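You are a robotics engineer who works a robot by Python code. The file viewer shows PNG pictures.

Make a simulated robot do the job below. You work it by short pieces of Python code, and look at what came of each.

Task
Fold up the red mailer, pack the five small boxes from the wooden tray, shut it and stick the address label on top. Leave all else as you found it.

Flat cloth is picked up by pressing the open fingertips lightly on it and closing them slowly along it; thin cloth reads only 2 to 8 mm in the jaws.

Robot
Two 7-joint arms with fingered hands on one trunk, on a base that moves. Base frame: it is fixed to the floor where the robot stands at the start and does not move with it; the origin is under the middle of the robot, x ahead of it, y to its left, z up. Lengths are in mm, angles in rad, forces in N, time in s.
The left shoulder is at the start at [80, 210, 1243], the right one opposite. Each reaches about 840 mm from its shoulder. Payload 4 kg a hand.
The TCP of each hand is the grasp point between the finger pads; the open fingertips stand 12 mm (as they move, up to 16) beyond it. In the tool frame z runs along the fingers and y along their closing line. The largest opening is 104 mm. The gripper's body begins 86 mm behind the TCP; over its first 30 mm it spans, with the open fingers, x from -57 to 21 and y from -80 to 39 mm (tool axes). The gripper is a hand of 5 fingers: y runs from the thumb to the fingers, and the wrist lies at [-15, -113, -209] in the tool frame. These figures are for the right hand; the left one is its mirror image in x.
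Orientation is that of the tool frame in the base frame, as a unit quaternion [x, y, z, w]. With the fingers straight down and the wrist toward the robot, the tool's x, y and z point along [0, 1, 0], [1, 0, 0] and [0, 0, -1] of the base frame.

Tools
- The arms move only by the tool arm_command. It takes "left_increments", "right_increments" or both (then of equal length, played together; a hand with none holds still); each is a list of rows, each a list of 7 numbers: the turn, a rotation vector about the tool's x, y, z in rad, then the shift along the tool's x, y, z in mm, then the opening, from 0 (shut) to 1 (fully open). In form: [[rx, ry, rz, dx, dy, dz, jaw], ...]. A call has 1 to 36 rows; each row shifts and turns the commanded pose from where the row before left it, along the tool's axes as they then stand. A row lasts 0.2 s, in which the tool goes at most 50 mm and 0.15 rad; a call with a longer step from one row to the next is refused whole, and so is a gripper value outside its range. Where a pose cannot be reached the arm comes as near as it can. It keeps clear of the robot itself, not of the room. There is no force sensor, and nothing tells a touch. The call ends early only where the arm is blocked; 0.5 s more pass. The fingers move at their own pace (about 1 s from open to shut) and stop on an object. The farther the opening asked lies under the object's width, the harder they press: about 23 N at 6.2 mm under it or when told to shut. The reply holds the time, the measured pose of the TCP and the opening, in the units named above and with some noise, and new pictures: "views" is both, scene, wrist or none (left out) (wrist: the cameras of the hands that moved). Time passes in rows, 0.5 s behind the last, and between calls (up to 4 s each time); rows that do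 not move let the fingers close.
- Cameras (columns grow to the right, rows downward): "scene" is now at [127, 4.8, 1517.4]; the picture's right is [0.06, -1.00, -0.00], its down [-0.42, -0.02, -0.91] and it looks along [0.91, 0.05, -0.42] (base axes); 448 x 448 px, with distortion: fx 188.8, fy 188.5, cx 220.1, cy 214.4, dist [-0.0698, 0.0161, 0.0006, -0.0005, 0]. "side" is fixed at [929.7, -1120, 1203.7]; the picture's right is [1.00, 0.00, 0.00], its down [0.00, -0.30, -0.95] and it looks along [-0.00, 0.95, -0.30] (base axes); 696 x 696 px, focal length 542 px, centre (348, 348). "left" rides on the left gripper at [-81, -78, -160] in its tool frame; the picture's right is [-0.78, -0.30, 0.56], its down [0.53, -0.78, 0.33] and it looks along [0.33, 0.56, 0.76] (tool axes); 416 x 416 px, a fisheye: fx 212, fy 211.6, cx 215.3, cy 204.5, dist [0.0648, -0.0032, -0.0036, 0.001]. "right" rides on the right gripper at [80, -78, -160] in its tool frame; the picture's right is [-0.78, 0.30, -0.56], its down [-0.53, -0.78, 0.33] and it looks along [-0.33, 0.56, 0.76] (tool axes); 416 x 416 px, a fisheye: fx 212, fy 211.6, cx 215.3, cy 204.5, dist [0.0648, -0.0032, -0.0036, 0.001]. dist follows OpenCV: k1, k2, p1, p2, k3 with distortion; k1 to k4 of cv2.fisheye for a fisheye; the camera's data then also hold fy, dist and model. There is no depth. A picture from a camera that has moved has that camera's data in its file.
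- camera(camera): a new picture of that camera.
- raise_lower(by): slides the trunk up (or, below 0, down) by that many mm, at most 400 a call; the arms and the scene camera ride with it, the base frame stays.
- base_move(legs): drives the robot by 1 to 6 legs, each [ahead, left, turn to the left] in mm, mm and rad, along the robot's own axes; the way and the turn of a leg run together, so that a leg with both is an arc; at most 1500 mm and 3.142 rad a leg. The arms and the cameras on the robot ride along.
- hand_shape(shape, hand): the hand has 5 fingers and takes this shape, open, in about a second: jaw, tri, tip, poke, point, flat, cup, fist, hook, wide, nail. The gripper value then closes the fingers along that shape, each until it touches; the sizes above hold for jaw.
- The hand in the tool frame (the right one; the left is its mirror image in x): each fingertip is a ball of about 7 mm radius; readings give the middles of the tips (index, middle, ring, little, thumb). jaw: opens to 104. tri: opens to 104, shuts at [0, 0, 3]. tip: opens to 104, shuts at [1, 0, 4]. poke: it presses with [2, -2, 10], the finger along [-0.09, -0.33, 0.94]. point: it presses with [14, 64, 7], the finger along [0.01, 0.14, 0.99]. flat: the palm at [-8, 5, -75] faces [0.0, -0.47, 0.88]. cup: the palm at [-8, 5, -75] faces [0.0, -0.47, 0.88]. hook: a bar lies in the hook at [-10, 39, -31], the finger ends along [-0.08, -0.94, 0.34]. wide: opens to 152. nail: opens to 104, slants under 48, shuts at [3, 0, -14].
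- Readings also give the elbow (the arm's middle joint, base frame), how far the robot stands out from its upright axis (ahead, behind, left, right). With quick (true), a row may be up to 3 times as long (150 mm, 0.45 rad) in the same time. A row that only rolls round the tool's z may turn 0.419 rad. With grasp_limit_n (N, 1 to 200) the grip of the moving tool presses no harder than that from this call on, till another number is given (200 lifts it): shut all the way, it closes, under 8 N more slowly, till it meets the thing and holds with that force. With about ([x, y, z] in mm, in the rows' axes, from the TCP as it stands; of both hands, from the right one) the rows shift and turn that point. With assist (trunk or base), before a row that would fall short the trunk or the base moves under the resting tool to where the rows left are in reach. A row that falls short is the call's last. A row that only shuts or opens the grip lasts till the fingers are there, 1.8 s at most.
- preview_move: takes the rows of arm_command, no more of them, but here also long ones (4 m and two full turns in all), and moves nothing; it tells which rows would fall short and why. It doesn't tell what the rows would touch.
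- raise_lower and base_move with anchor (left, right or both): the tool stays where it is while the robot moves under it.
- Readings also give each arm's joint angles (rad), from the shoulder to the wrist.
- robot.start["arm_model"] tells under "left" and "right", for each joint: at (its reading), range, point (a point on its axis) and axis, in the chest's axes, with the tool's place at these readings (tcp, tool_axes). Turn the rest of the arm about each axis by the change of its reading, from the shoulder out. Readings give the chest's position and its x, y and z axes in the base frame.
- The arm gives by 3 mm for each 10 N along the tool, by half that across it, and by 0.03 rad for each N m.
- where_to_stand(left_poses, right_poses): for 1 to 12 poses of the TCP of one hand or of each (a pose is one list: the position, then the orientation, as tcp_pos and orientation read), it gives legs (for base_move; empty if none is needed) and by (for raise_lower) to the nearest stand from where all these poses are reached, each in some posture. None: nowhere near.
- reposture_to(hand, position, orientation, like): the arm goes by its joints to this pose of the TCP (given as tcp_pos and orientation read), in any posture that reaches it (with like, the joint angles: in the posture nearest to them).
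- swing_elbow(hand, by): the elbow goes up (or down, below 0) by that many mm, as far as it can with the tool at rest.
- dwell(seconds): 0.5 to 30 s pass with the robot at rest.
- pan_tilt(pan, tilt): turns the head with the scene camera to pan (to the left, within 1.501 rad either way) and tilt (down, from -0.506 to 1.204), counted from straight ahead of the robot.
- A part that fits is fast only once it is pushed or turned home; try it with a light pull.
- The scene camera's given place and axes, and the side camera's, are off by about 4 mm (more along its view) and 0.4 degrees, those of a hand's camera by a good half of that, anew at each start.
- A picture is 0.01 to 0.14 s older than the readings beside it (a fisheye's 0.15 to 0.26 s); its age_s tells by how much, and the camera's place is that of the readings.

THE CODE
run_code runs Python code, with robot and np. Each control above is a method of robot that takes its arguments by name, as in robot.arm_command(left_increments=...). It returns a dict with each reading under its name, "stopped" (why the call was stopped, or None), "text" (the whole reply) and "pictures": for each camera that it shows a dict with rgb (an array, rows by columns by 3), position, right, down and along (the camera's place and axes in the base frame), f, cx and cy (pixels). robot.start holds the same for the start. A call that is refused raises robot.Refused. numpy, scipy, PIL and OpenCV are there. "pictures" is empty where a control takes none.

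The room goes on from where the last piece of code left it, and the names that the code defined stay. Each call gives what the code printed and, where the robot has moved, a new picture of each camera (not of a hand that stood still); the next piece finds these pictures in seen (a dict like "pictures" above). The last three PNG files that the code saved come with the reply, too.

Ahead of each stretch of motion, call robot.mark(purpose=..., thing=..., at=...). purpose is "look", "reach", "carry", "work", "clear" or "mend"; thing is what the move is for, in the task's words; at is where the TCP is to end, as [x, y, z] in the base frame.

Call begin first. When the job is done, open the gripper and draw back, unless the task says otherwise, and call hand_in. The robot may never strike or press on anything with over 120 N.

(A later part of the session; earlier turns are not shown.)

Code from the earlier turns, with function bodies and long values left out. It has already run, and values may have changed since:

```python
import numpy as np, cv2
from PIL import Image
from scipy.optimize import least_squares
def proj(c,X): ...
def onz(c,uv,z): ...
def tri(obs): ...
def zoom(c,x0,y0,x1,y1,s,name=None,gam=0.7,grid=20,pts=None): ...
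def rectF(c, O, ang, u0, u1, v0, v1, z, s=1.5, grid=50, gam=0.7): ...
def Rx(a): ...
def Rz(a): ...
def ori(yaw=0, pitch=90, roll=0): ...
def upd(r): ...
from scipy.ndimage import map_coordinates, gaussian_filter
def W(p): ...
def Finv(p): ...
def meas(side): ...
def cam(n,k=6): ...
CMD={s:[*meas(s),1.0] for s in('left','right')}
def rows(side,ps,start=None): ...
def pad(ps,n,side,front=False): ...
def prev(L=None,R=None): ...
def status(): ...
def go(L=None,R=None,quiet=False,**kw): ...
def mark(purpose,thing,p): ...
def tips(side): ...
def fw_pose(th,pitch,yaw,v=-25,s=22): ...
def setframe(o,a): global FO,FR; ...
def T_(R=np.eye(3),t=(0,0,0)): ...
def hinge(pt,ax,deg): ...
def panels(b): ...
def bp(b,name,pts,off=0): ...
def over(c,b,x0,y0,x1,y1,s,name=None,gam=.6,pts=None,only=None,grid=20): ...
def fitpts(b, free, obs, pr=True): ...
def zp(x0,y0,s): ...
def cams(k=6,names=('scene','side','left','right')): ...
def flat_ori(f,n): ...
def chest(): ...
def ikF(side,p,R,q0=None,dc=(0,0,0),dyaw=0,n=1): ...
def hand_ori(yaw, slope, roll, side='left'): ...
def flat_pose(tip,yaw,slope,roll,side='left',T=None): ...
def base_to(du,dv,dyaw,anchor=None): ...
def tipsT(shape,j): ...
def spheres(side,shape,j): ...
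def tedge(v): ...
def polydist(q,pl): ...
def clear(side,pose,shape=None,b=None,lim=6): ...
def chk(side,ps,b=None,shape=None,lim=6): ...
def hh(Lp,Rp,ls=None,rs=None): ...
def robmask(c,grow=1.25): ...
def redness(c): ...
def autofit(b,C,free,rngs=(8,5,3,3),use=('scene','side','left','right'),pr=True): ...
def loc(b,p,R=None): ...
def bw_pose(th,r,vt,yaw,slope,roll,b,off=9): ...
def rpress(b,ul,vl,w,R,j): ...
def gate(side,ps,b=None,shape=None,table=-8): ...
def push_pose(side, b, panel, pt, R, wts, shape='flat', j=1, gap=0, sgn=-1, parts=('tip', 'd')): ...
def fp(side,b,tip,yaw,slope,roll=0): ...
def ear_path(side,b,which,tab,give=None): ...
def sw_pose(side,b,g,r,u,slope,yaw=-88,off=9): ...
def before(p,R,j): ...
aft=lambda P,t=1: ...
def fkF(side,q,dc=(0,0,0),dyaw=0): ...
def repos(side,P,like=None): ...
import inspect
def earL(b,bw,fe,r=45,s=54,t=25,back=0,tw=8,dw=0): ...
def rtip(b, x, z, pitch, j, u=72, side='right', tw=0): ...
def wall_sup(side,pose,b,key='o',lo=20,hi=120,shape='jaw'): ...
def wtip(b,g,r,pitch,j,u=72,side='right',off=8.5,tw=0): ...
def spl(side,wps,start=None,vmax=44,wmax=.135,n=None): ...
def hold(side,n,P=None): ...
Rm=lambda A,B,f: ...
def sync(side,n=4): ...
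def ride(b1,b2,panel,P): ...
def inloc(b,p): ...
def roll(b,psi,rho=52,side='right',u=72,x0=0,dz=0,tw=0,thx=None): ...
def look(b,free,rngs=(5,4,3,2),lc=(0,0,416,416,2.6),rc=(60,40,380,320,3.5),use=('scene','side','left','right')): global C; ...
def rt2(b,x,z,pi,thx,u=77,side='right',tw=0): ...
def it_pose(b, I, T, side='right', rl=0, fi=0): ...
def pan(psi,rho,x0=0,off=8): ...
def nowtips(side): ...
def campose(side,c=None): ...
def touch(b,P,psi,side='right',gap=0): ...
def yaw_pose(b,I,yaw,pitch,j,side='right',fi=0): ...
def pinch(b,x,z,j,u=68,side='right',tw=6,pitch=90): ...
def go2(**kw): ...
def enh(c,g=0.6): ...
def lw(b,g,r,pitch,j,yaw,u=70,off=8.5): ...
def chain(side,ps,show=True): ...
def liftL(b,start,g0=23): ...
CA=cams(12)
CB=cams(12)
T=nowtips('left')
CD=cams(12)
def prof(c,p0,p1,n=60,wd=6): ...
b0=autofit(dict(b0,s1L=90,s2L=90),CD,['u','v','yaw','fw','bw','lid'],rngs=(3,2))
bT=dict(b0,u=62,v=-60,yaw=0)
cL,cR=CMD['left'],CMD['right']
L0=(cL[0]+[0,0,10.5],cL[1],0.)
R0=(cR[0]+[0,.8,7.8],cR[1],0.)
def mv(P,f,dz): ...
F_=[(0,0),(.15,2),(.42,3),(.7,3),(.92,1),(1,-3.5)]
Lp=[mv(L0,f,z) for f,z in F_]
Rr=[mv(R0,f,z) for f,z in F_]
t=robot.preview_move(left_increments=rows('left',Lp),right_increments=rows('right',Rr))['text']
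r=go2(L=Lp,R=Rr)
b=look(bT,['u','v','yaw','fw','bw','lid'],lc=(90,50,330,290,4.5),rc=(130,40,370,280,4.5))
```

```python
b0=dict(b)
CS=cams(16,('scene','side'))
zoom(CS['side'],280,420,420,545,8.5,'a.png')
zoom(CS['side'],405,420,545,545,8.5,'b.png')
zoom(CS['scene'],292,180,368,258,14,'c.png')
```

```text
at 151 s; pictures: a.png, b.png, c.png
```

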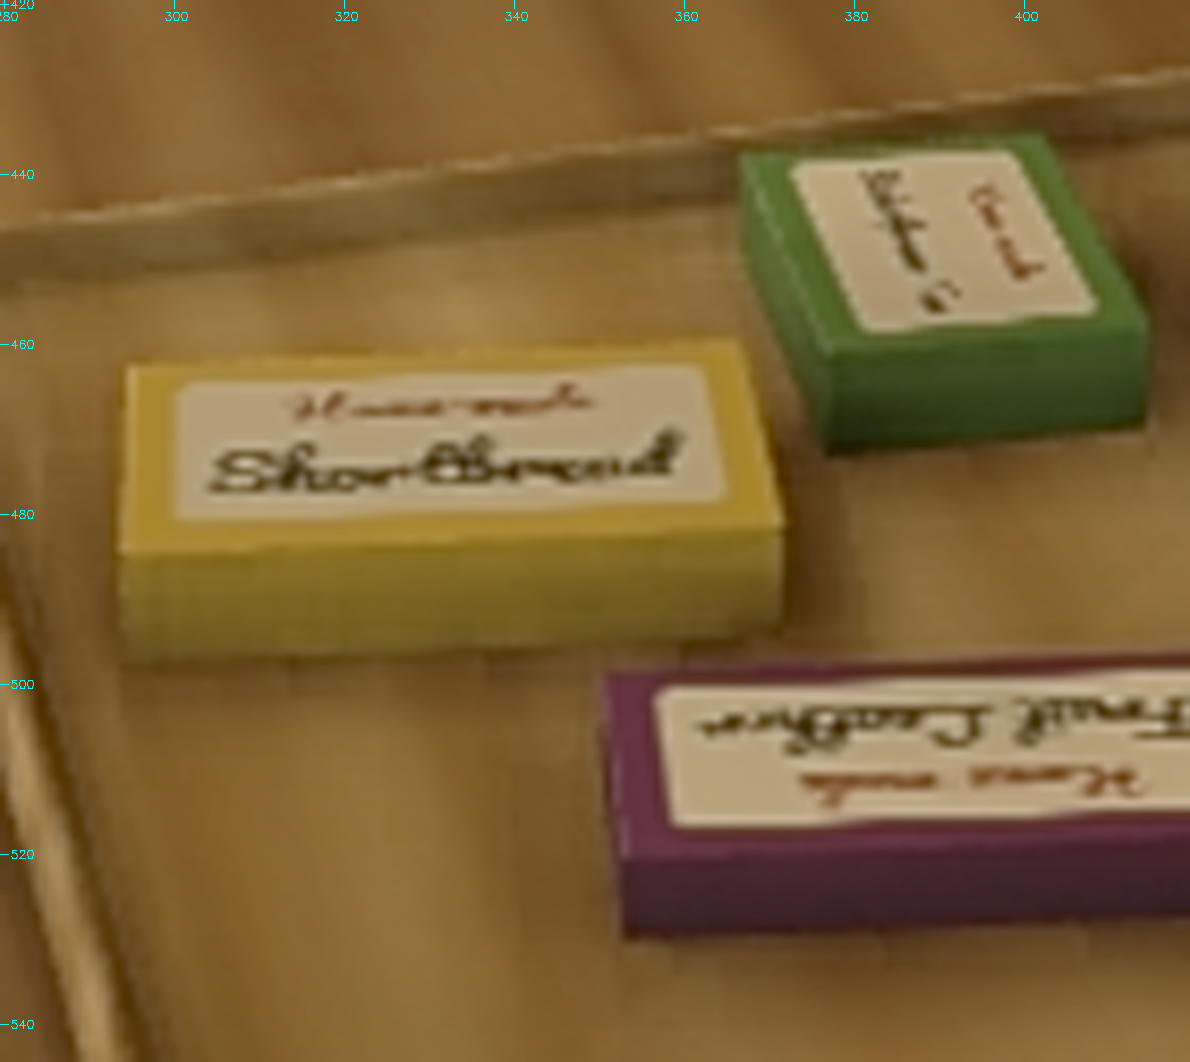

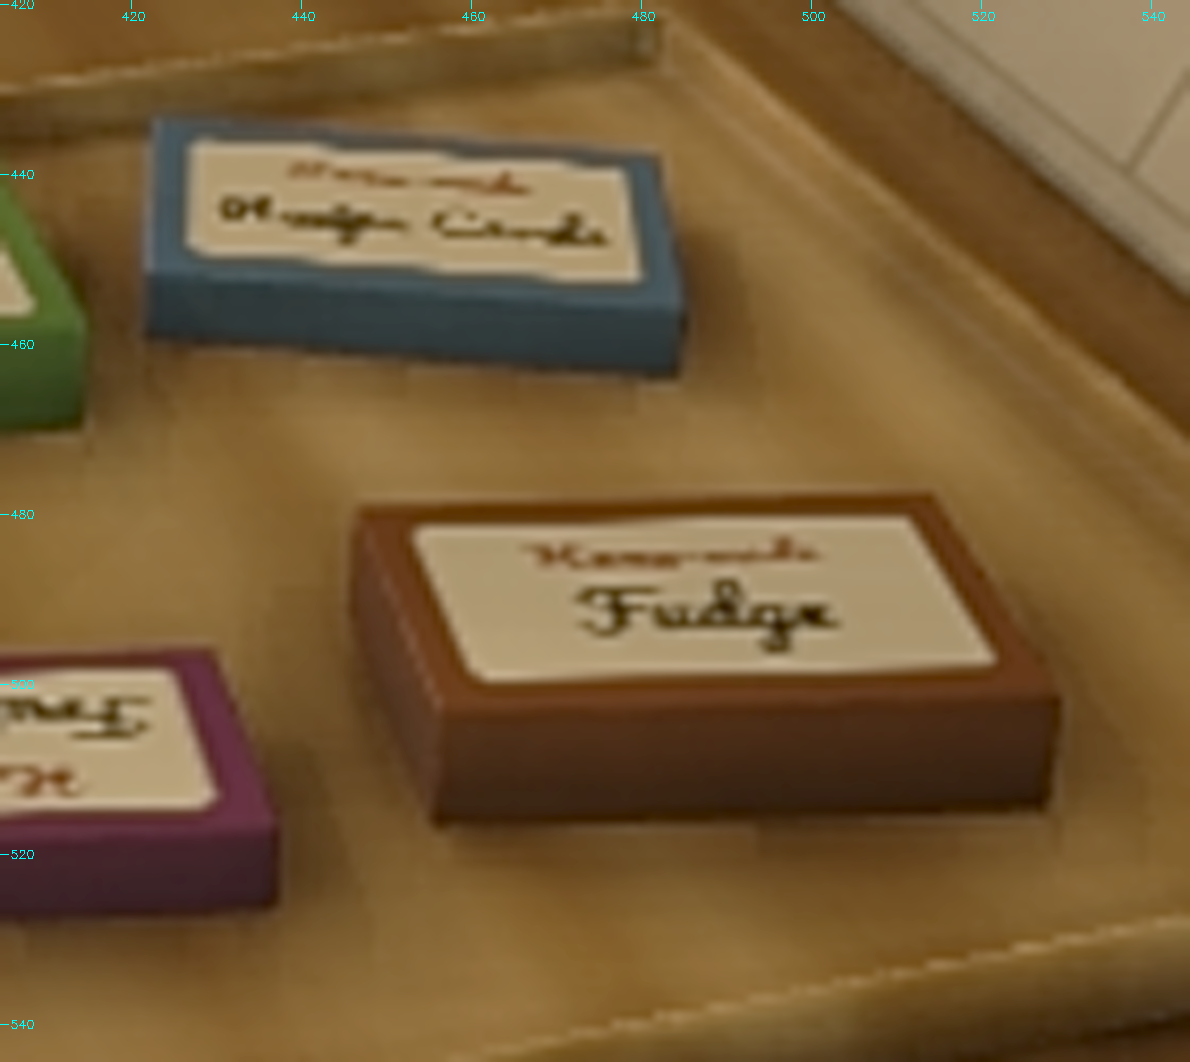

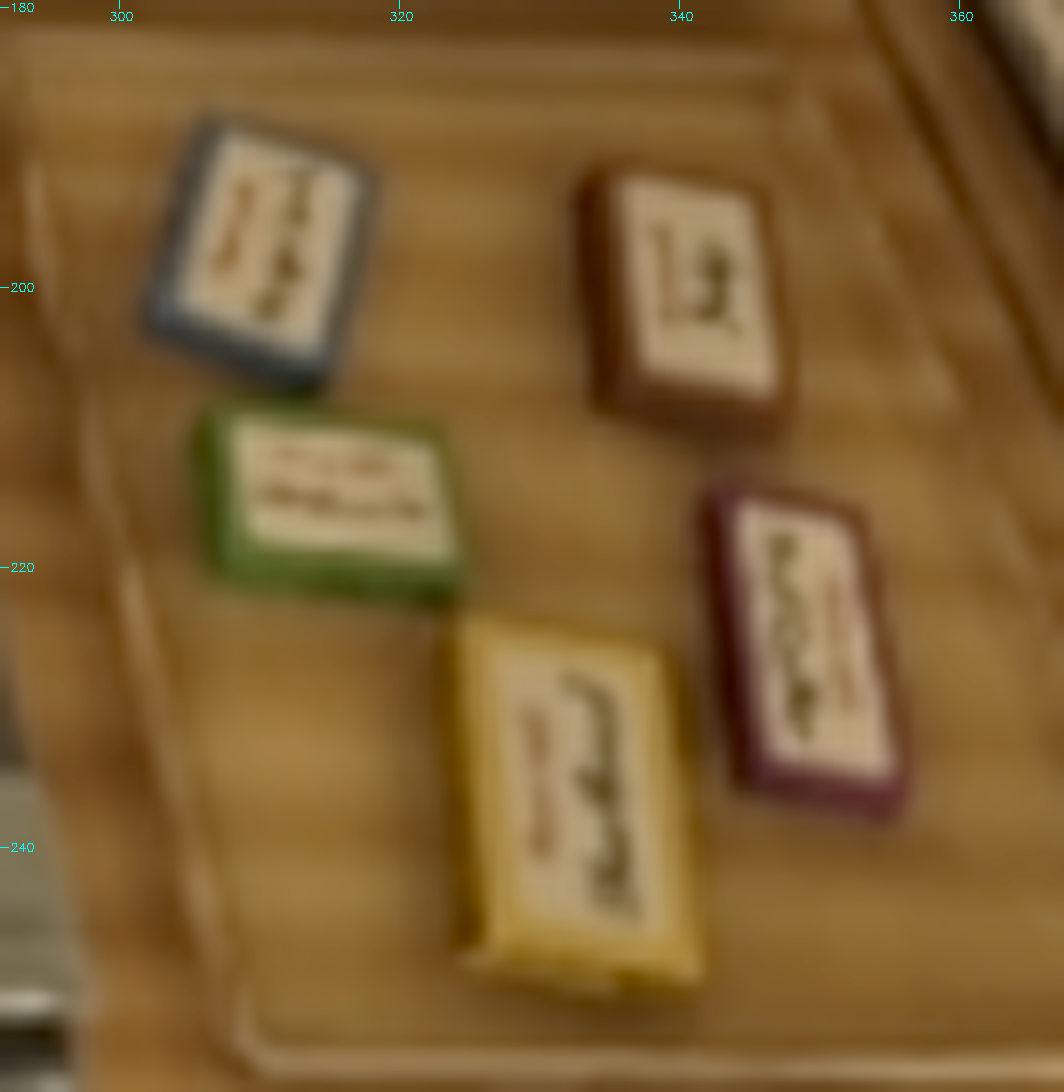

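```python
za=lambda X,Y:(280+X/8.5-.5,420+Y/8.5-.5);zb=lambda X,Y:(405+X/8.5-.5,420+Y/8.5-.5);zc=lambda X,Y:(292+X/14-.5,180+Y/14-.5)
cs=[(-1,1,1),(1,1,1),(1,-1,1),(-1,-1,1),(-1,-1,0),(1,-1,0)]
OB={'yellow':([za(127,366),za(740,341),za(786,525),za(119,553),za(122,665),za(783,635)],zc(572,790)),
'green':([za(740,153),za(1040,132),za(1150,320),za(828,350),za(826,456),za(1146,427)],zc(342,490)),
'purple':([za(606,673),zb(215,648),zb(280,828),za(622,858),za(622,940),zb(277,908)],zc(815,638)),
'blue':([zb(155,116),zb(660,156),zb(686,308),zb(143,268),zb(143,336),zb(681,378)],zc(265,243)),
'brown':([zb(358,507),zb(933,492),zb(1063,695),zb(440,712),zb(432,826),zb(1052,808)],zc(700,283))}
def cub(p,zf,c): return (np.array(c,float)*[p[3]/2,p[4]/2,p[5]])@Rz(p[2]).T+[p[0],p[1],zf]
init={'yellow':(110,-575,0,105,55,22),'green':(210,-535,0,52,70,22),'purple':(155,-670,0,100,38,22),'blue':(305,-540,0,90,52,22),'brown':(290,-675,0,92,50,22)}
def f(z):
    o=[]
    for i,(n,(pts,sc_)) in enumerate(OB.items()):
        p=z[1+6*i:7+6*i]
        o.append((proj(CS['side'],W(cub(p,z[0],cs)))-np.array(pts)).ravel());o.append((proj(CS['scene'],W(cub(p,z[0],[(0,0,1)])))[0]-sc_)*1.5)
    return np.concatenate(o)
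s=least_squares(f,np.r_[5,np.concatenate([init[n] for n in OB])]);ZF=s.x[0];print('floor',ZF.round(1),'rms',s.fun.std().round(2))
SB={n:s.x[1+6*i:7+6*i] for i,n in enumerate(OB)}
for i,(n,p) in enumerate(SB.items()): print(n,p.round(1),s.fun[14*i+12:14*i+14].round(2))
zoom(CS['side'],410,315,520,395,10,'a.png')
rectF_src=inspect.signature(rectF);print(rectF_src)
# tray rim
for q in ((265,449),(483,422),(598,517),(303,578)): print(Finv(onz(CS['side'],q,800+18)).round())
```

```text
floor 7.1 rms 0.18
yellow [ 101.8 -567.1  -11.8   99.7   55.7   18.6] [0.34 0.06]
green [ 199.  -527.2   -6.6   54.    68.3   19.6] [ 0.01 -0.11]
purple [ 153.  -658.   -12.7   99.    43.3   13.3] [-0.21 -0.27]
blue [ 296.2 -532.8  -25.5   89.7   56.5   12.8] [ 0.15 -0.43]
brown [ 276.  -663.3  -13.6   89.4   53.4   19.1] [-0.32 -0.2 ]
(c, O, ang, u0, u1, v0, v1, z, s=1.5, grid=50, gam=0.7)
[  28. -467.   18.]
[ 380. -475.   18.]
[ 380. -740.   18.]
[  26. -741.   18.]
at 151 s; pictures: a.png
```

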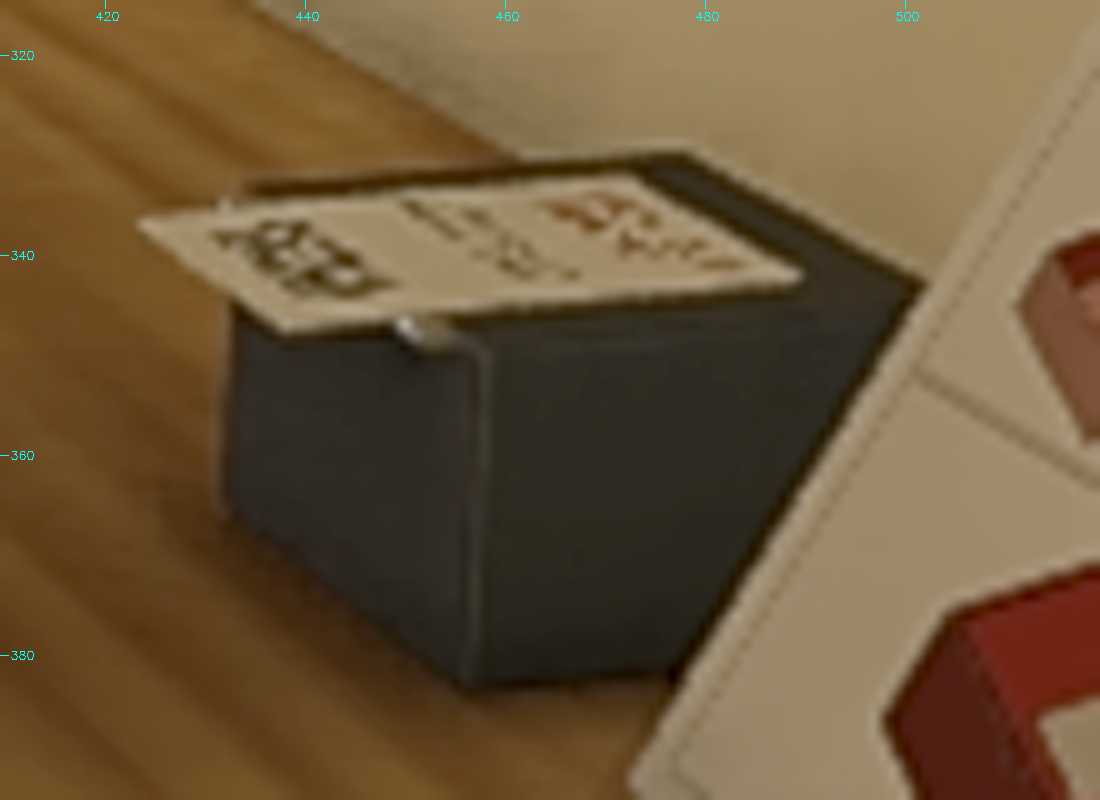

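```python
sync('left',1);sync('right',1)
b0.update(bw=85.5,lid=1,beL=90,beR=90,feL=90,feR=90,oL=90,oR=90,s1L=90,s2L=90,s1R=90,s2R=90,dL=0,dR=0,tuck=1)
def flapL(b,a=112,s=47,beta=57,back=0,tw=8,j=0.):
    M=panels(b)['dL'][0]   # panel coords: x along lid, y outward, z = inner face
    be=np.radians(beta);z=np.array([-np.sin(be),-np.cos(be),0]);y=np.array([0,0,-1.]);R=np.c_[np.cross(y,z),y,z]@Rz(tw)
    p=np.array([240.3+a,114.5+s,0])-back*z
    return (M[:3,:3]@p+M[:3,3],M[:3,:3]@R,j)
# check twist sign against the ear pinch used before
print((panels(dict(b0,bw=90))['beL'][0][:3,:3].T@earL(b0,90,90,t=0)[1]).round(2))
print((panels(b0)['dL'][0][:3,:3].T@flapL(b0,beta=90)[1]).round(2))
cl=CMD['left'];Pw=flapL(b0,back=58,j=.4)
Lp=spl('left',[(cl[0]+[-2,0,62],cl[1],.33),(cl[0]+[10,45,130],Rm(cl[1],Pw[1],.35),.35),(Pw[0]+[-25,12,-3],Rm(cl[1],Pw[1],.8),.4),Pw])
chk('left',Lp,b0,lim=10)
seq=[flapL(b0,j=.4)]+[flapL(dict(b0,dL=f)) for f in np.linspace(0,91,13)[1:]]+[flapL(dict(b0,dL=91,bw=85.5+3.5*t,lid=1+42*t)) for t in np.linspace(0,1,7)[1:]]
chain('left',Lp+seq)
print(robot.preview_move(left_increments=rows('left',Lp+seq))['text'])
for tau in(0,60,90,100):print(tau,clear('left',seq[-1],'jaw',dict(b0,dL=91,dR=90,bw=89,lid=43,tuck=tau),10))
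```

```text
sync left [ 3.7 -0.2  1.1] [ 0.48 -0.35 -0.06] sd [0. 0. 0.]
sync right [ 0.9  1.4 -3.3] [ 0.3   0.45 -0.18] sd [0. 0. 0.]
[[ 0.   -0.   -1.  ]
 [-0.99  0.14 -0.  ]
 [ 0.14  0.99 -0.  ]]
[[-0.    0.   -1.  ]
 [ 0.99 -0.14 -0.  ]
 [-0.14 -0.99  0.  ]]
[132.  65.  83.] 0.33 [ 0.99  1.28 -1.75  1.45  1.85 -1.18 -1.32] 0.0 [-88. 321. 357.]
[132.  67. 115.] 0.33 [ 1.02  1.33 -1.7   1.49  1.9  -1.21 -1.24] 0.0 [-94. 328. 370.]
[133.  76. 133.] 0.34 [ 1.07  1.34 -1.67  1.5   1.94 -1.21 -1.15] 0.0 [-107.  336.  374.]
[136.  88. 147.] 0.34 [ 1.12  1.35 -1.65  1.5   1.98 -1.21 -1.08] 0.0 [-121.  342.  377.]
[140. 102. 160.] 0.35 [ 1.16  1.36 -1.63  1.49  2.02 -1.21 -1.01] 0.0 [-133.  348.  379.]
[144. 112. 172.] 0.35 [ 1.2   1.37 -1.61  1.48  2.05 -1.19 -0.93] 0.0 [-144.  352.  382.]
[152. 120. 187.] 0.36 [ 1.23  1.39 -1.59  1.47  2.08 -1.18 -0.83] 0.0 [-150.  355.  386.]
[165. 129. 202.] 0.37 [ 1.23  1.41 -1.57  1.44  2.11 -1.16 -0.74] 0.0 [-152.  356.  392.]
[180. 137. 215.] 0.38 [ 1.23  1.43 -1.56  1.41  2.13 -1.13 -0.64] 0.0 [-152.  357.  398.]
[196. 143. 227.] 0.39 [ 1.23  1.45 -1.55  1.38  2.14 -1.09 -0.53] 0.0 [-150.  357.  403.]
[210. 146. 234.] 0.4 [ 1.22  1.47 -1.56  1.36  2.15 -1.04 -0.41] 0.0 [-149.  357.  408.]
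[222. 146. 237.] 0.4 [ 1.23  1.48 -1.58  1.37  2.14 -0.97 -0.28] 0.0 [-149.  358.  413.]
[232. 142. 238.] 0.4 [ 1.23  1.5  -1.61  1.4   2.12 -0.88 -0.13] 0.0 [-149.  358.  419.]
[241. 135. 239.] 0.4 [ 1.22  1.53 -1.65  1.44  2.1  -0.78  0.04] 0.0 [-147.  358.  429.]
[238. 103. 190.] 0.4 [ 1.18  1.46 -1.76  1.48  2.01 -0.64  0.09] 0.0 [-136.  354.  411.]
[232. 103. 190.] 0.0 [ 1.2   1.57 -1.87  1.61  1.89 -0.45  0.37] 0.0 [-142.  357.  446.]
[226. 101. 191.] 0.0 [ 1.22  1.63 -1.93  1.72  1.51 -0.37  0.88] 0.0 [-145.  357.  464.]
[220.  99. 191.] 0.0 [ 1.27  1.5  -1.83  1.82  1.07 -0.55  1.28] 0.0 [-160.  362.  425.]
[214.  97. 192.] 0.0 [ 1.28  1.41 -1.77  1.91  0.81 -0.74  1.53] 0.0 [-164.  360.  395.]
[209.  93. 192.] 0.0 [ 1.25  1.34 -1.75  1.98  0.64 -0.92  1.72] 0.0 [-159.  354.  375.]
[205.  89. 192.] 0.0 [ 1.2   1.29 -1.73  2.03  0.51 -1.11  1.89] 0.0 [-145.  347.  360.]
[201.  84. 192.] 0.0 [ 1.12  1.25 -1.72  2.06  0.42 -1.31  2.04] 0.0 [-124.  336.  349.]
[197.  79. 193.] 0.0 [ 1.02  1.22 -1.71  2.06  0.37 -1.5   2.18] 0.0 [-99. 321. 340.]
[195.  73. 193.] 0.0 [ 0.9   1.19 -1.68  2.04  0.34 -1.69  2.29] 0.0 [-73. 302. 331.]
[193.  67. 193.] 0.0 [ 0.78  1.17 -1.64  1.99  0.33 -1.85  2.4 ] 0.0 [-49. 279. 323.]
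[192.  61. 193.] 0.0 [ 0.66  1.2  -1.63  1.93  0.38 -1.98  2.55] 0.0 [-23. 258. 331.]
[191.  55. 193.] 0.0 [ 0.53  1.41 -1.76  1.84  0.68 -1.98  2.87] 0.0 [ 15. 237. 396.]
[176.  55. 187.] 0.0 [ 0.58  1.35 -1.84  1.94  0.51 -1.98  2.97] 9.4 [  4. 247. 379.]
[161.  55. 179.] 0.0 [ 0.69  1.18 -1.91  2.01  0.18 -1.98  2.97] 22.3 [-27. 262. 331.]
[148.  55. 169.] 0.0 [ 0.86  0.61 -1.87  2.01 -0.58 -1.98  2.58] 0.0 [-131.  217.  198.]
[136.  55. 157.] 0.0 [ 0.95  0.63 -2.09  1.98 -0.69 -1.96  2.8 ] 0.0 [-138.  230.  203.]
[125.  55. 144.] 0.0 [ 1.03  0.61 -2.26  1.91 -0.83 -1.94  2.97] 0.0 [-151.  234.  201.]
[117.  55. 130.] 0.0 [ 1.51  0.39 -2.54  1.81 -1.2  -1.7   2.97] 8.0 [-235.  201.  169.]
every row is in reach
left fingertips at the last pose, as now bent (base frame): [[738.0, 139.0, 938.0], [733.0, 139.0, 922.0], [725.0, 140.0, 907.0], [709.0, 139.0, 896.0], [749.0, 92.0, 926.0]]
0 {'dL': ('f0tip', -2), 'oL': ('f3tip', 8), 'sL': ('f3tip', 8)}
60 {'dL': ('f0tip', -2), 'oL': ('f3tip', 8), 'sL': ('f3tip', 8)}
90 {'tuck': ('thp', -6), 'dL': ('f0tip', -2), 'oL': ('f3tip', 8), 'sL': ('f3tip', 8)}
100 {'tuck': ('thd', -9), 'dL': ('f0tip', -2), 'oL': ('f3tip', 8), 'sL': ('f3tip', 8)}
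at 151 s; pictures: scene, side
```

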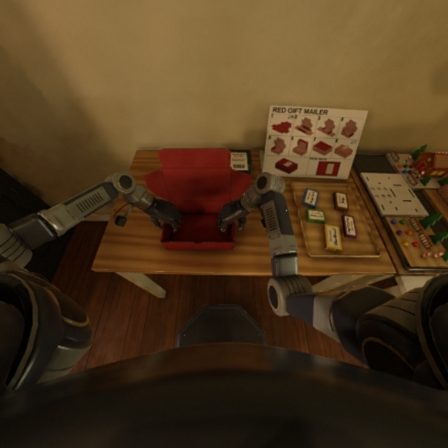

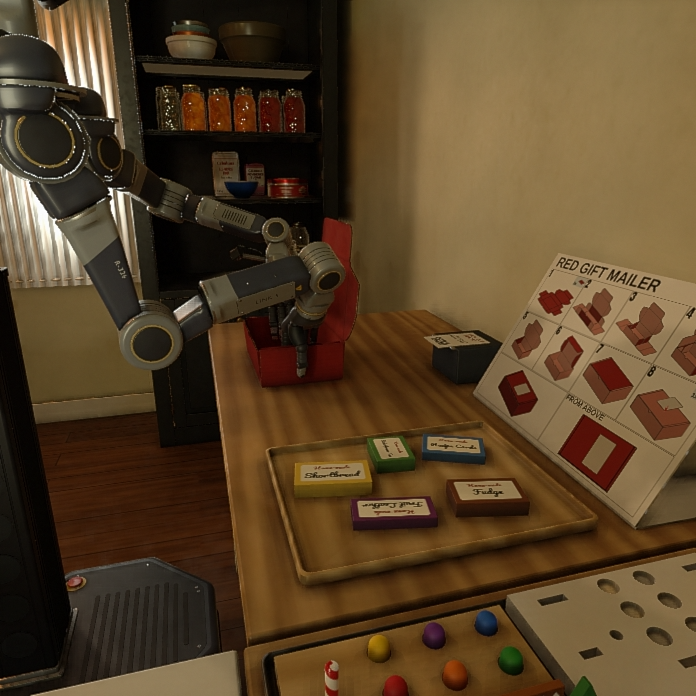

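```python
print(np.round(robot.start['arm_model']['left']['range'],2).tolist())
def flapL(b,a=112,s=47,beta=57,back=0,tw=8,j=0.,lag=0):
    M=panels(b)['dL'][0]
    be=np.radians(beta);z=np.array([-np.sin(be),-np.cos(be),0]);y=np.array([0,0,-1.]);R=Rx(-lag)@np.c_[np.cross(y,z),y,z]@Rz(tw)
    p=np.array([240.3+a,114.5+s,0])-back*R[:,2]
    return (M[:3,:3]@p+M[:3,3],M[:3,:3]@R,j)
def mkseq(beta,lagE,slip=0):
    return [flapL(b0,j=.4,beta=beta)]+[flapL(dict(b0,dL=f),beta=beta,lag=lagE*max(0,(f-45)/46)) for f in np.linspace(0,91,13)[1:]]+[flapL(dict(b0,dL=91,bw=85.5+3.5*t,lid=1+42*t),beta=beta+slip*t,lag=lagE) for t in np.linspace(0,1,7)[1:]]
for beta,lagE in((57,0),(57,25),(45,0),(45,25)):
    seq=mkseq(beta,lagE)
    for nm,q0 in(('out',[1.22,1.53,-1.65,1.44,2.1,-0.78,0.04]),('normal',[-0.3,0.6,0.0,1.4,0.6,-1.0,-0.3])):
        q=np.array(q0);Q=[];E=[]
        for p in seq:
            q,e,el,wr=ikF('left',p[0],p[1],q);Q.append(q);E.append(e)
        Q=np.array(Q);print(beta,lagE,nm,'maxerr',round(max(E),1),Q[0].round(2),Q[12].round(2),Q[-1].round(2),el.round(),wr.round(),'dq',np.abs(np.diff(Q,axis=0)).max().round(2))
    print('   z',seq[-1][1][:,2].round(2),[ (tau,clear('left',seq[-1],'jaw',dict(b0,dL=91,dR=90,bw=89,lid=43,tuck=tau),6)) for tau in(90,105)])
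```

```text
[[-1.87, 1.87], [-1.15, 2.16], [-2.57, 2.57], [0.03, 2.57], [-2.86, 2.86], [-2.01, 2.01], [-3.0, 3.0]]
57 0 out maxerr 22.3 [ 1.18  1.46 -1.76  1.48  2.01 -0.64  0.09] [ 0.53  1.41 -1.76  1.84  0.68 -1.98  2.87] [ 1.51  0.39 -2.54  1.81 -1.2  -1.7   2.97] [-235.  201.  169.] [-87. -61. 163.] dq 0.76
57 0 normal maxerr 0.0 [ 0.26  0.64  0.26  1.48  0.64 -1.72 -0.19] [-0.4   0.41 -0.01  1.84 -0.87 -1.85  1.61] [-0.57 -0.32 -0.12  1.8  -1.49 -1.34  2.94] [-324.  133.  161.] [-92. -58. 156.] dq 0.27
   z [ 0.97  0.01 -0.26] [(90, {'tuck': ('thp', -6), 'dL': ('f0tip', -2)}), (105, {'tuck': ('thd', -4), 'dL': ('f0tip', -2)})]
57 25 out maxerr 23.2 [ 1.18  1.46 -1.76  1.48  2.01 -0.64  0.09] [ 0.86  1.19 -1.68  2.05  0.33 -1.69  2.3 ] [ 1.19  0.75 -2.54  1.83 -1.09 -1.69  2.97] [-162.  275.  231.] [-99.  -6. 144.] dq 0.51
57 25 normal maxerr 0.0 [ 0.26  0.64  0.26  1.48  0.64 -1.72 -0.19] [-0.26  0.26  0.05  2.05 -0.51 -1.59  1.21] [-0.52 -0.52  0.02  1.84 -1.79 -0.88  2.97] [-376.  153.  190.] [-118.   11.  133.] dq 0.44
   z [ 0.93 -0.22 -0.29] [(90, {'tuck': ('thp', 5), 'dL': ('f0tip', -6)}), (105, {'tuck': ('thd', -2), 'dL': ('f0tip', -6)})]
45 0 out maxerr 50.2 [ 1.23  1.29 -1.66  1.39  2.15 -0.74 -0.08] [ 1.65 -0.69 -1.74  1.91  1.81  1.12 -1.59] [ 0.41 -0.47 -0.67  1.64  1.03  0.99  0.24] [-374.   21.  180.] [-92. -59. 112.] dq 2.74
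45 0 normal maxerr 44.4 [ 0.29  0.62  0.32  1.39  0.81 -1.71 -0.17] [-0.43  0.25 -0.02  1.91 -0.93 -1.67  1.81] [-0.59 -0.27 -0.12  1.78 -1.57 -1.37  2.97] [-314.  127.  157.] [-84. -67. 158.] dq 0.27
   z [ 1.    0.01 -0.05] [(90, {'tuck': ('thp', 5), 'dL': ('f0tip', -2), 'oL': ('f3tip', 4), 'sL': ('f3tip', 4)}), (105, {'tuck': ('thd', -2), 'dL': ('f0tip', -2), 'oL': ('f3tip', 4), 'sL': ('f3tip', 4)})]
45 25 out maxerr 61.1 [ 1.23  1.29 -1.66  1.39  2.15 -0.74 -0.08] [ 1.66 -0.48 -1.61  2.12  2.56  1.08 -2.19] [ 0.8  -0.66 -0.43  1.68  2.83 -0.66 -1.95] [-375.  -66.  214.] [-116.   23.   91.] dq 2.67
45 25 normal maxerr 46.0 [ 0.29  0.62  0.32  1.39  0.81 -1.71 -0.17] [-0.27  0.08  0.07  2.12 -0.48 -1.32  1.38] [-1.23 -0.54  0.34  1.82 -1.57 -1.27  2.97] [-295.  229.  193.] [-112.   -2.  134.] dq 0.65
   z [ 0.95 -0.29 -0.09] [(90, {'dL': ('f0tip', -6)}), (105, {'tuck': ('thd', 3), 'dL': ('f0tip', -6)})]
at 151 s; pictures: none, as the robot has not moved
```

```python
def grasp(n,dz=0,off=None,p=None):
    p=SB[n] if p is None else p
    off={'yellow':7,'purple':7,'brown':7,'blue':7,'green':8}[n] if off is None else off
    return np.r_[(Rz(p[2])@[0,off,0])[:2]+p[:2],ZF+13.5+dz],ori(p[2],90)
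cl,cr=CMD['left'],CMD['right']
Pw=(*loc(b0,[105,222,185],ori(-60,60)),.3)
Lp=spl('left',[(cl[0]+[-2,1,62],Rm(cl[1],Pw[1],.05),.33),(cl[0]+[8,40,112],Rm(cl[1],Pw[1],.45),.3),Pw])
g,Rg=grasp('yellow')
hov=(g+[0,0,62],Rg,.8)
Rr=spl('right',[(cr[0]+[-2,-1,66],Rm(cr[1],Rg,.04),.33),((122,-250,122),Rm(cr[1],Rg,.25),.4),((108,-450,112),Rm(cr[1],Rg,.75),.65),hov])
chk('left',Lp,b0,lim=8);chk('right',Rr,b0,lim=8)
print(len(Lp),len(Rr))
Rtest=[(*loc(b0,[79,74,z],ori(0,90)),1.) for z in(16,60,125)];hh([Pw],Rtest)
gate('left',Lp,table=10);gate('right',Rr,table=10)
t=robot.preview_move(left_increments=rows('left',pad(Lp,len(Rr),'left')),right_increments=rows('right',Rr))['text'];print(t)
assert 'every row' in t
mark('reach','yellow small box',hov[0])
r=go2(L=Lp,R=Rr)
r=upd(robot.hand_shape(shape='wide',hand='right'));CMD['right'][2]=1.0
print(r['right_fingertips'],r['right_width']);status()
def overSB(c,x0,y0,x1,y1,s,name,S=None,zf=None):
    from PIL import ImageDraw
    zoom(c,x0,y0,x1,y1,s,name);im=Image.open(name).convert('RGB');d=ImageDraw.Draw(im)
    for n,p in (S or SB).items():
        z=(ZF if zf is None else zf) if len(p)<7 else p[6]
        for loop in([(-1,1,1),(1,1,1),(1,-1,1),(-1,-1,1),(-1,1,1)],[(-1,1,0),(1,1,0),(1,-1,0),(-1,-1,0),(-1,1,0)]):
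            X=cub(p,z,loop);X=np.concatenate([np.linspace(X[i],X[i+1],6) for i in range(4)])
            uv=(proj(c,W(X))-[x0,y0]+.5)*s;d.line([tuple(q) for q in uv],fill=(0,255,120) if loop[0][2] else (0,160,255),width=1)
    im.save(name)
CR=cam('right',10)
overSB(CR,100,90,380,370,4,'a.png')
```

```text
8 15
hand-hand (91, 1, 'f0p', 'cam')
every row is in reach
left fingertips at the last pose, as now bent (base frame): [[768.0, 213.0, 993.0], [779.0, 226.0, 994.0], [790.0, 238.0, 998.0], [797.0, 252.0, 1009.0], [741.0, 247.0, 970.0]]
right fingertips at the last pose, as now bent (base frame): [[927.0, -474.0, 877.0], [928.0, -491.0, 877.0], [931.0, -508.0, 880.0], [934.0, -523.0, 893.0], [878.0, -484.0, 878.0]]
t 154.5
left p [162.2 166.9 183.7] err [-4.6  3.6 -1.3] rot [-0.4  0.1  0.3] w 31.5 jaw q [1.484, 1.087, -1.48, 1.395, 2.224, -1.189, -1.412] el [-229.  334.  301.]
right p [  96.8 -560.    79.9] err [-6.4  0.2 -2.7] rot [-0.3  0.6  0.2] w 80.6 jaw q [0.087, 0.223, 0.77, 1.848, 0.243, -1.489, -0.625] el [-180. -343.  143.]
[[5.0, 81.8, -13.9], [-10.7, 80.3, -10.4], [-26.6, 80.1, -14.3], [-44.3, 73.3, -31.7], [0.2, -83.2, -13.6]] 149.2
left p [162.5 166.8 183.6] err [-4.3  3.4 -1.4] rot [-0.4  0.1  0.3] w 31.5 jaw q [1.484, 1.087, -1.48, 1.395, 2.224, -1.189, -1.412] el [-229.  334.  301.]
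right p [  97.  -559.9   79.8] err [-6.2  0.3 -2.8] rot [-0.3  0.6  0.2] w 149.2 wide q [0.086, 0.222, 0.768, 1.848, 0.243, -1.489, -0.627] el [-179. -343.  144.]
at 155 s; pictures: scene, right, left, side, a.png
```

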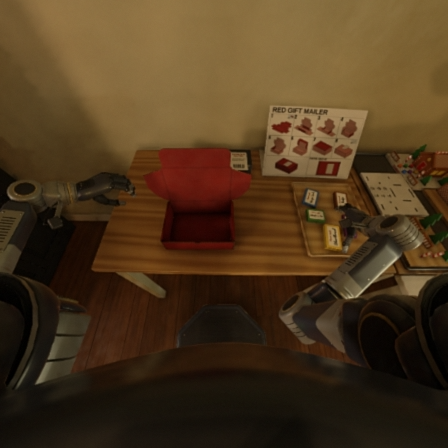

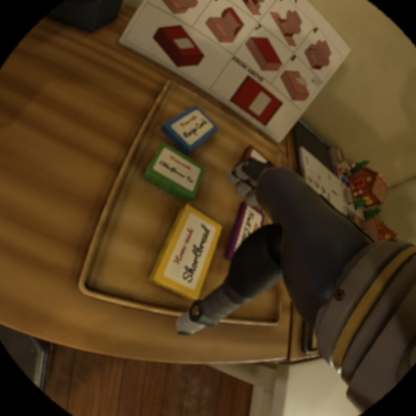

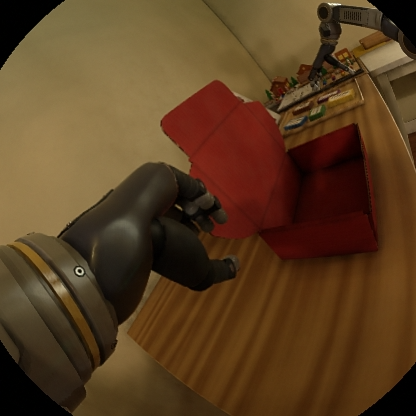

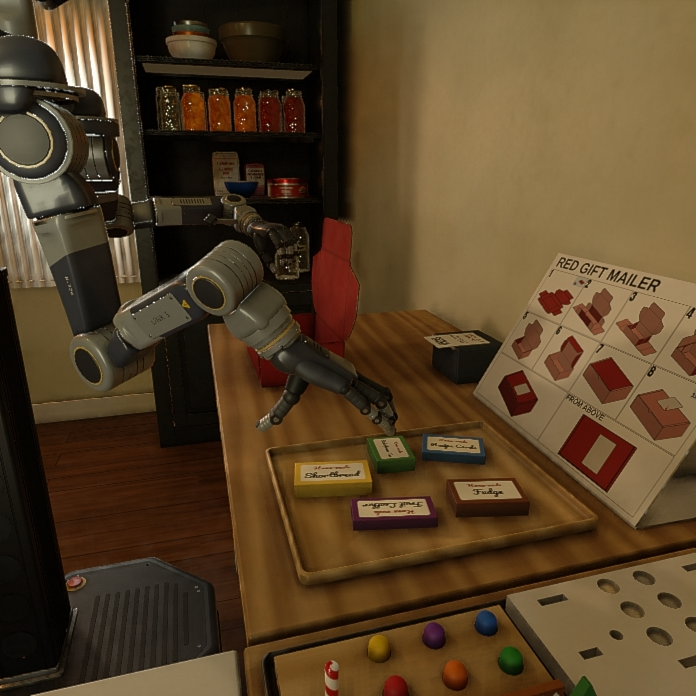

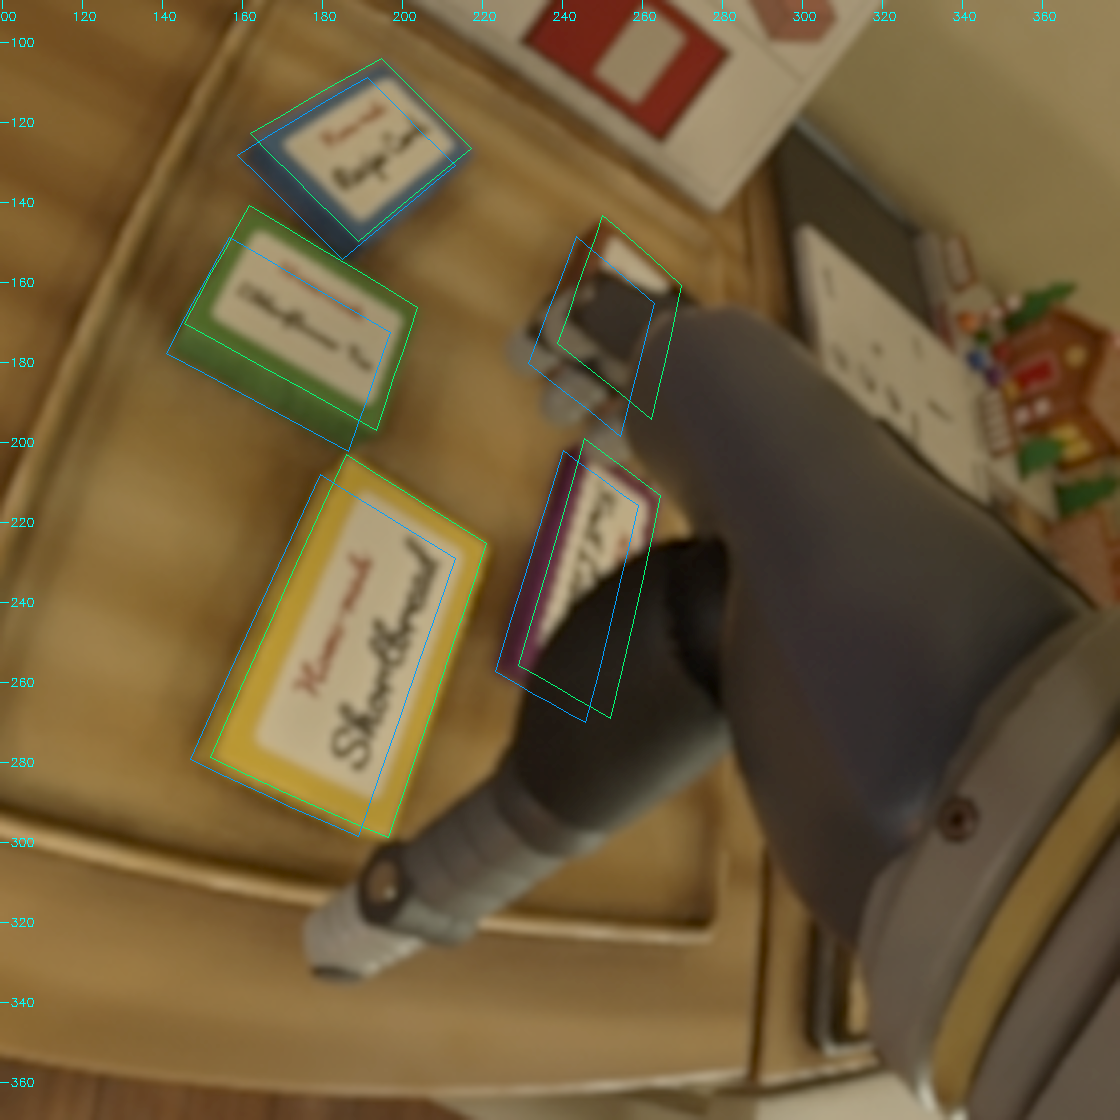

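```python
for q in ((150,306.5),(170,310),(230,320),(250,321.5)):
    print([Finv(onz(CR,q,800+h)).round(1).tolist() for h in(16,20)])
print(Finv(tri([CR,CS['side']],[(81.5,290),(266,449.5)])) if False else '')
zoom(CR,60,230,230,350,6.5,'a.png')
```

```text
[[30.4, -536.1, 16.0], [30.5, -534.8, 20.0]]
[[30.5, -559.0, 16.0], [30.6, -557.3, 20.0]]
[[27.6, -641.2, 16.0], [27.7, -638.1, 20.0]]
[[27.4, -675.6, 16.0], [27.5, -671.9, 20.0]]

at 155 s; pictures: a.png
```

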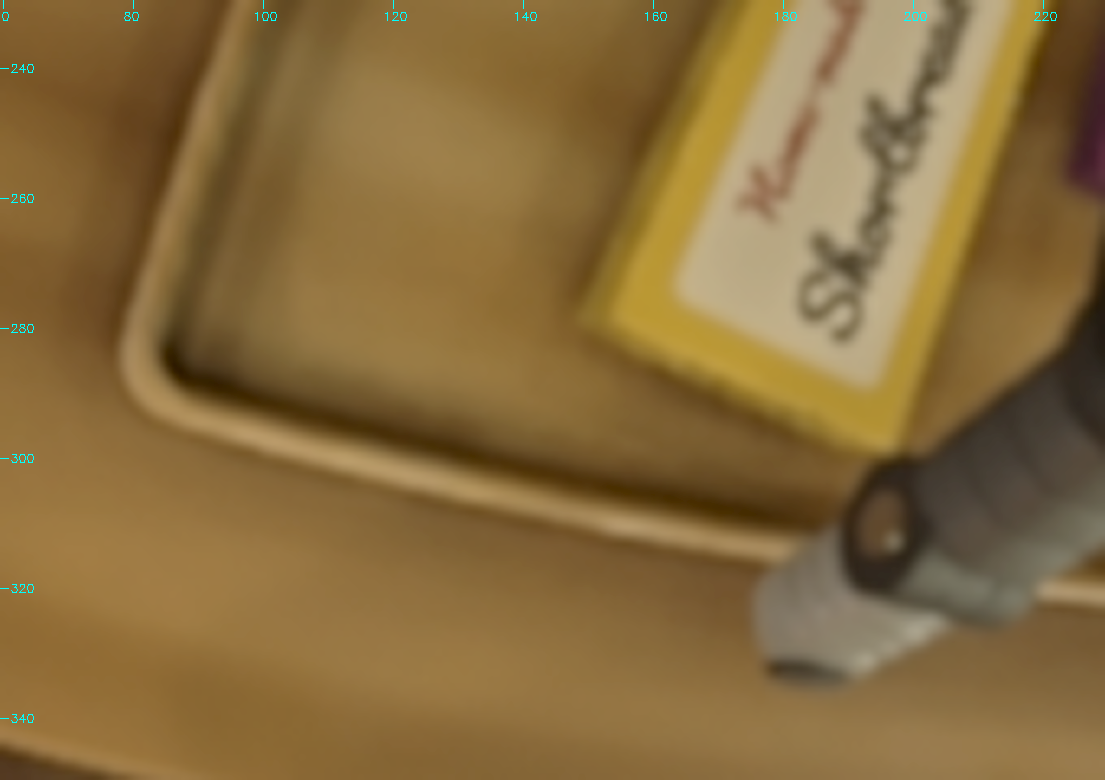

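```python
def psync(side):
    d=meas(side)[0]-CMD[side][0];CMD[side][0]=CMD[side][0]+d;return d.round(1)
print(psync('right'),psync('left'))
g,Rg=grasp('yellow',dz=1);g=g+[1,0,0]
Rr=[(g+[0,0,36],Rg,.735),(g+[0,0,14],Rg,.735),(g,Rg,.735)]
mark('reach','yellow small box',g)
r=go2(R=Rr);print(r['right_fingertips'])
T=tips('right');p=SB['yellow'];print(((T-[p[0],p[1],ZF])@Rz(p[2])).round(1))
assert abs(meas('right')[0][2]-g[2])<2.5
r=go2(R=[(g,Rg,.58)]);print(r['right_fingertips'])
T=nowtips('right');print(((T-[p[0],p[1],ZF])@Rz(p[2])).round(1))
CR=cam('right',6);overSB(CR,100,90,380,370,4,'a.png')
```

```text
[-6.2  0.3 -2.8] [-4.3  3.4 -1.4]
t 156.5
left p [162.5 166.8 183.6] err [0. 0. 0.] rot [-0.4  0.1  0.3] w 31.5 jaw q [1.484, 1.087, -1.48, 1.395, 2.224, -1.189, -1.412] el [-229.  334.  301.]
right p [ 105.7 -562.8   24.2] err [ 1.4 -2.6  2.6] rot [-0.3  0.6  0.2] w 114.1 wide q [0.066, 0.154, 0.761, 1.7, 0.284, -1.286, -0.644] el [-200. -339.  142.]
[[6.2, 62.5, 1.3], [-10.6, 62.8, 2.0], [-27.4, 63.9, -1.7], [-43.1, 60.6, -20.8], [0.0, -63.7, -0.6]]
[[ 65.4  10.9  16.1]
 [ 65.7  -5.9  15.2]
 [ 66.7 -22.7  18.8]
 [ 63.3 -38.6  37.7]
 [-60.8   5.2  17.4]]
Traceback (most recent call last):
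  File "code112", line 9, in <module>
    assert abs(meas('right')[0][2]-g[2])<2.5
           ^^^^^^^^^^^^^^^^^^^^^^^^^^^^^^^^^
AssertionError
at 157 s; pictures: scene, right, side
```

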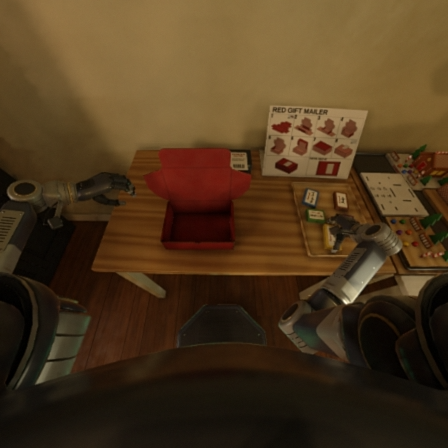

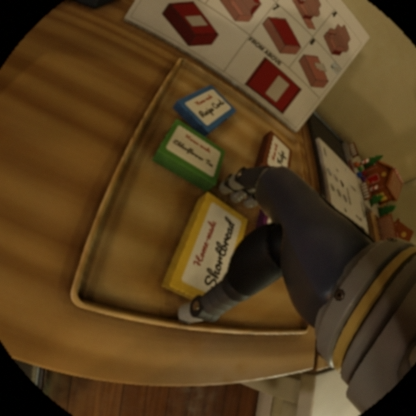

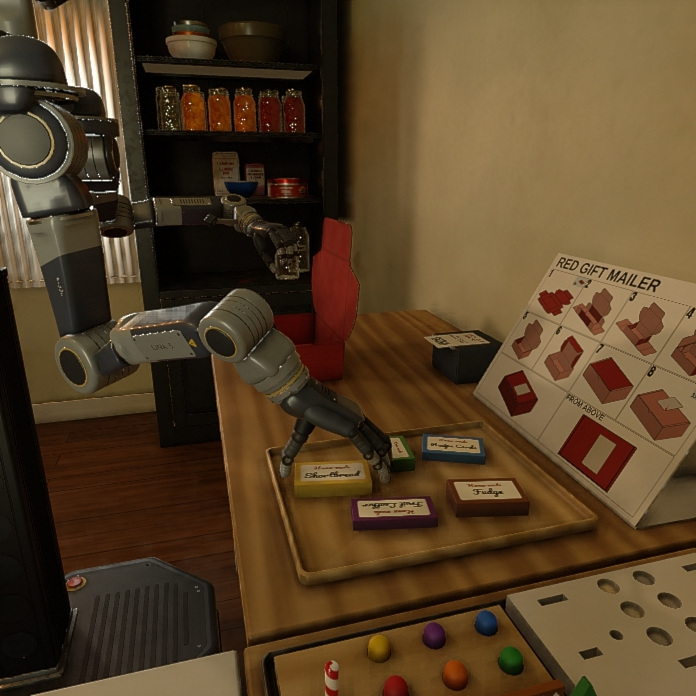

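```python
print(psync('right'))
Rg=ori(SB['yellow'][2],89);g2=g+[-1,0,-2.2]
r=go2(R=[(g2,Rg,.735),(g2,Rg,.58)]);print(r['right_fingertips'])
T=nowtips('right');p=SB['yellow'];print(((T-[p[0],p[1],ZF])@Rz(p[2])).round(1))
CR=cam('right',6);overSB(CR,100,90,380,370,4,'a.png')
```

```text
[ 1.4 -2.6  2.6]
t 157.4
left p [162.5 166.8 183.6] err [0. 0. 0.] rot [-0.4  0.1  0.3] w 31.5 jaw q [1.482, 1.087, -1.48, 1.395, 2.224, -1.189, -1.412] el [-229.  334.  301.]
right p [ 103.7 -559.1   19.8] err [0.4 1.1 0.4] rot [-0.2  0.6  0.2] w 102.8 wide q [0.054, 0.122, 0.761, 1.703, 0.312, -1.248, -0.639] el [-210. -340.  144.]
[[5.8, 56.1, 3.0], [-10.8, 55.7, 3.3], [-27.3, 55.9, 0.0], [-43.6, 53.9, -16.6], [0.2, -56.9, 2.1]]
[[ 57.5  14.1   8.9]
 [ 57.   -2.9   8.9]
 [ 57.6 -19.   11.9]
 [ 55.2 -34.9  28.9]
 [-55.4   7.9   7.9]]
at 157 s; pictures: scene, right, side, a.png
```

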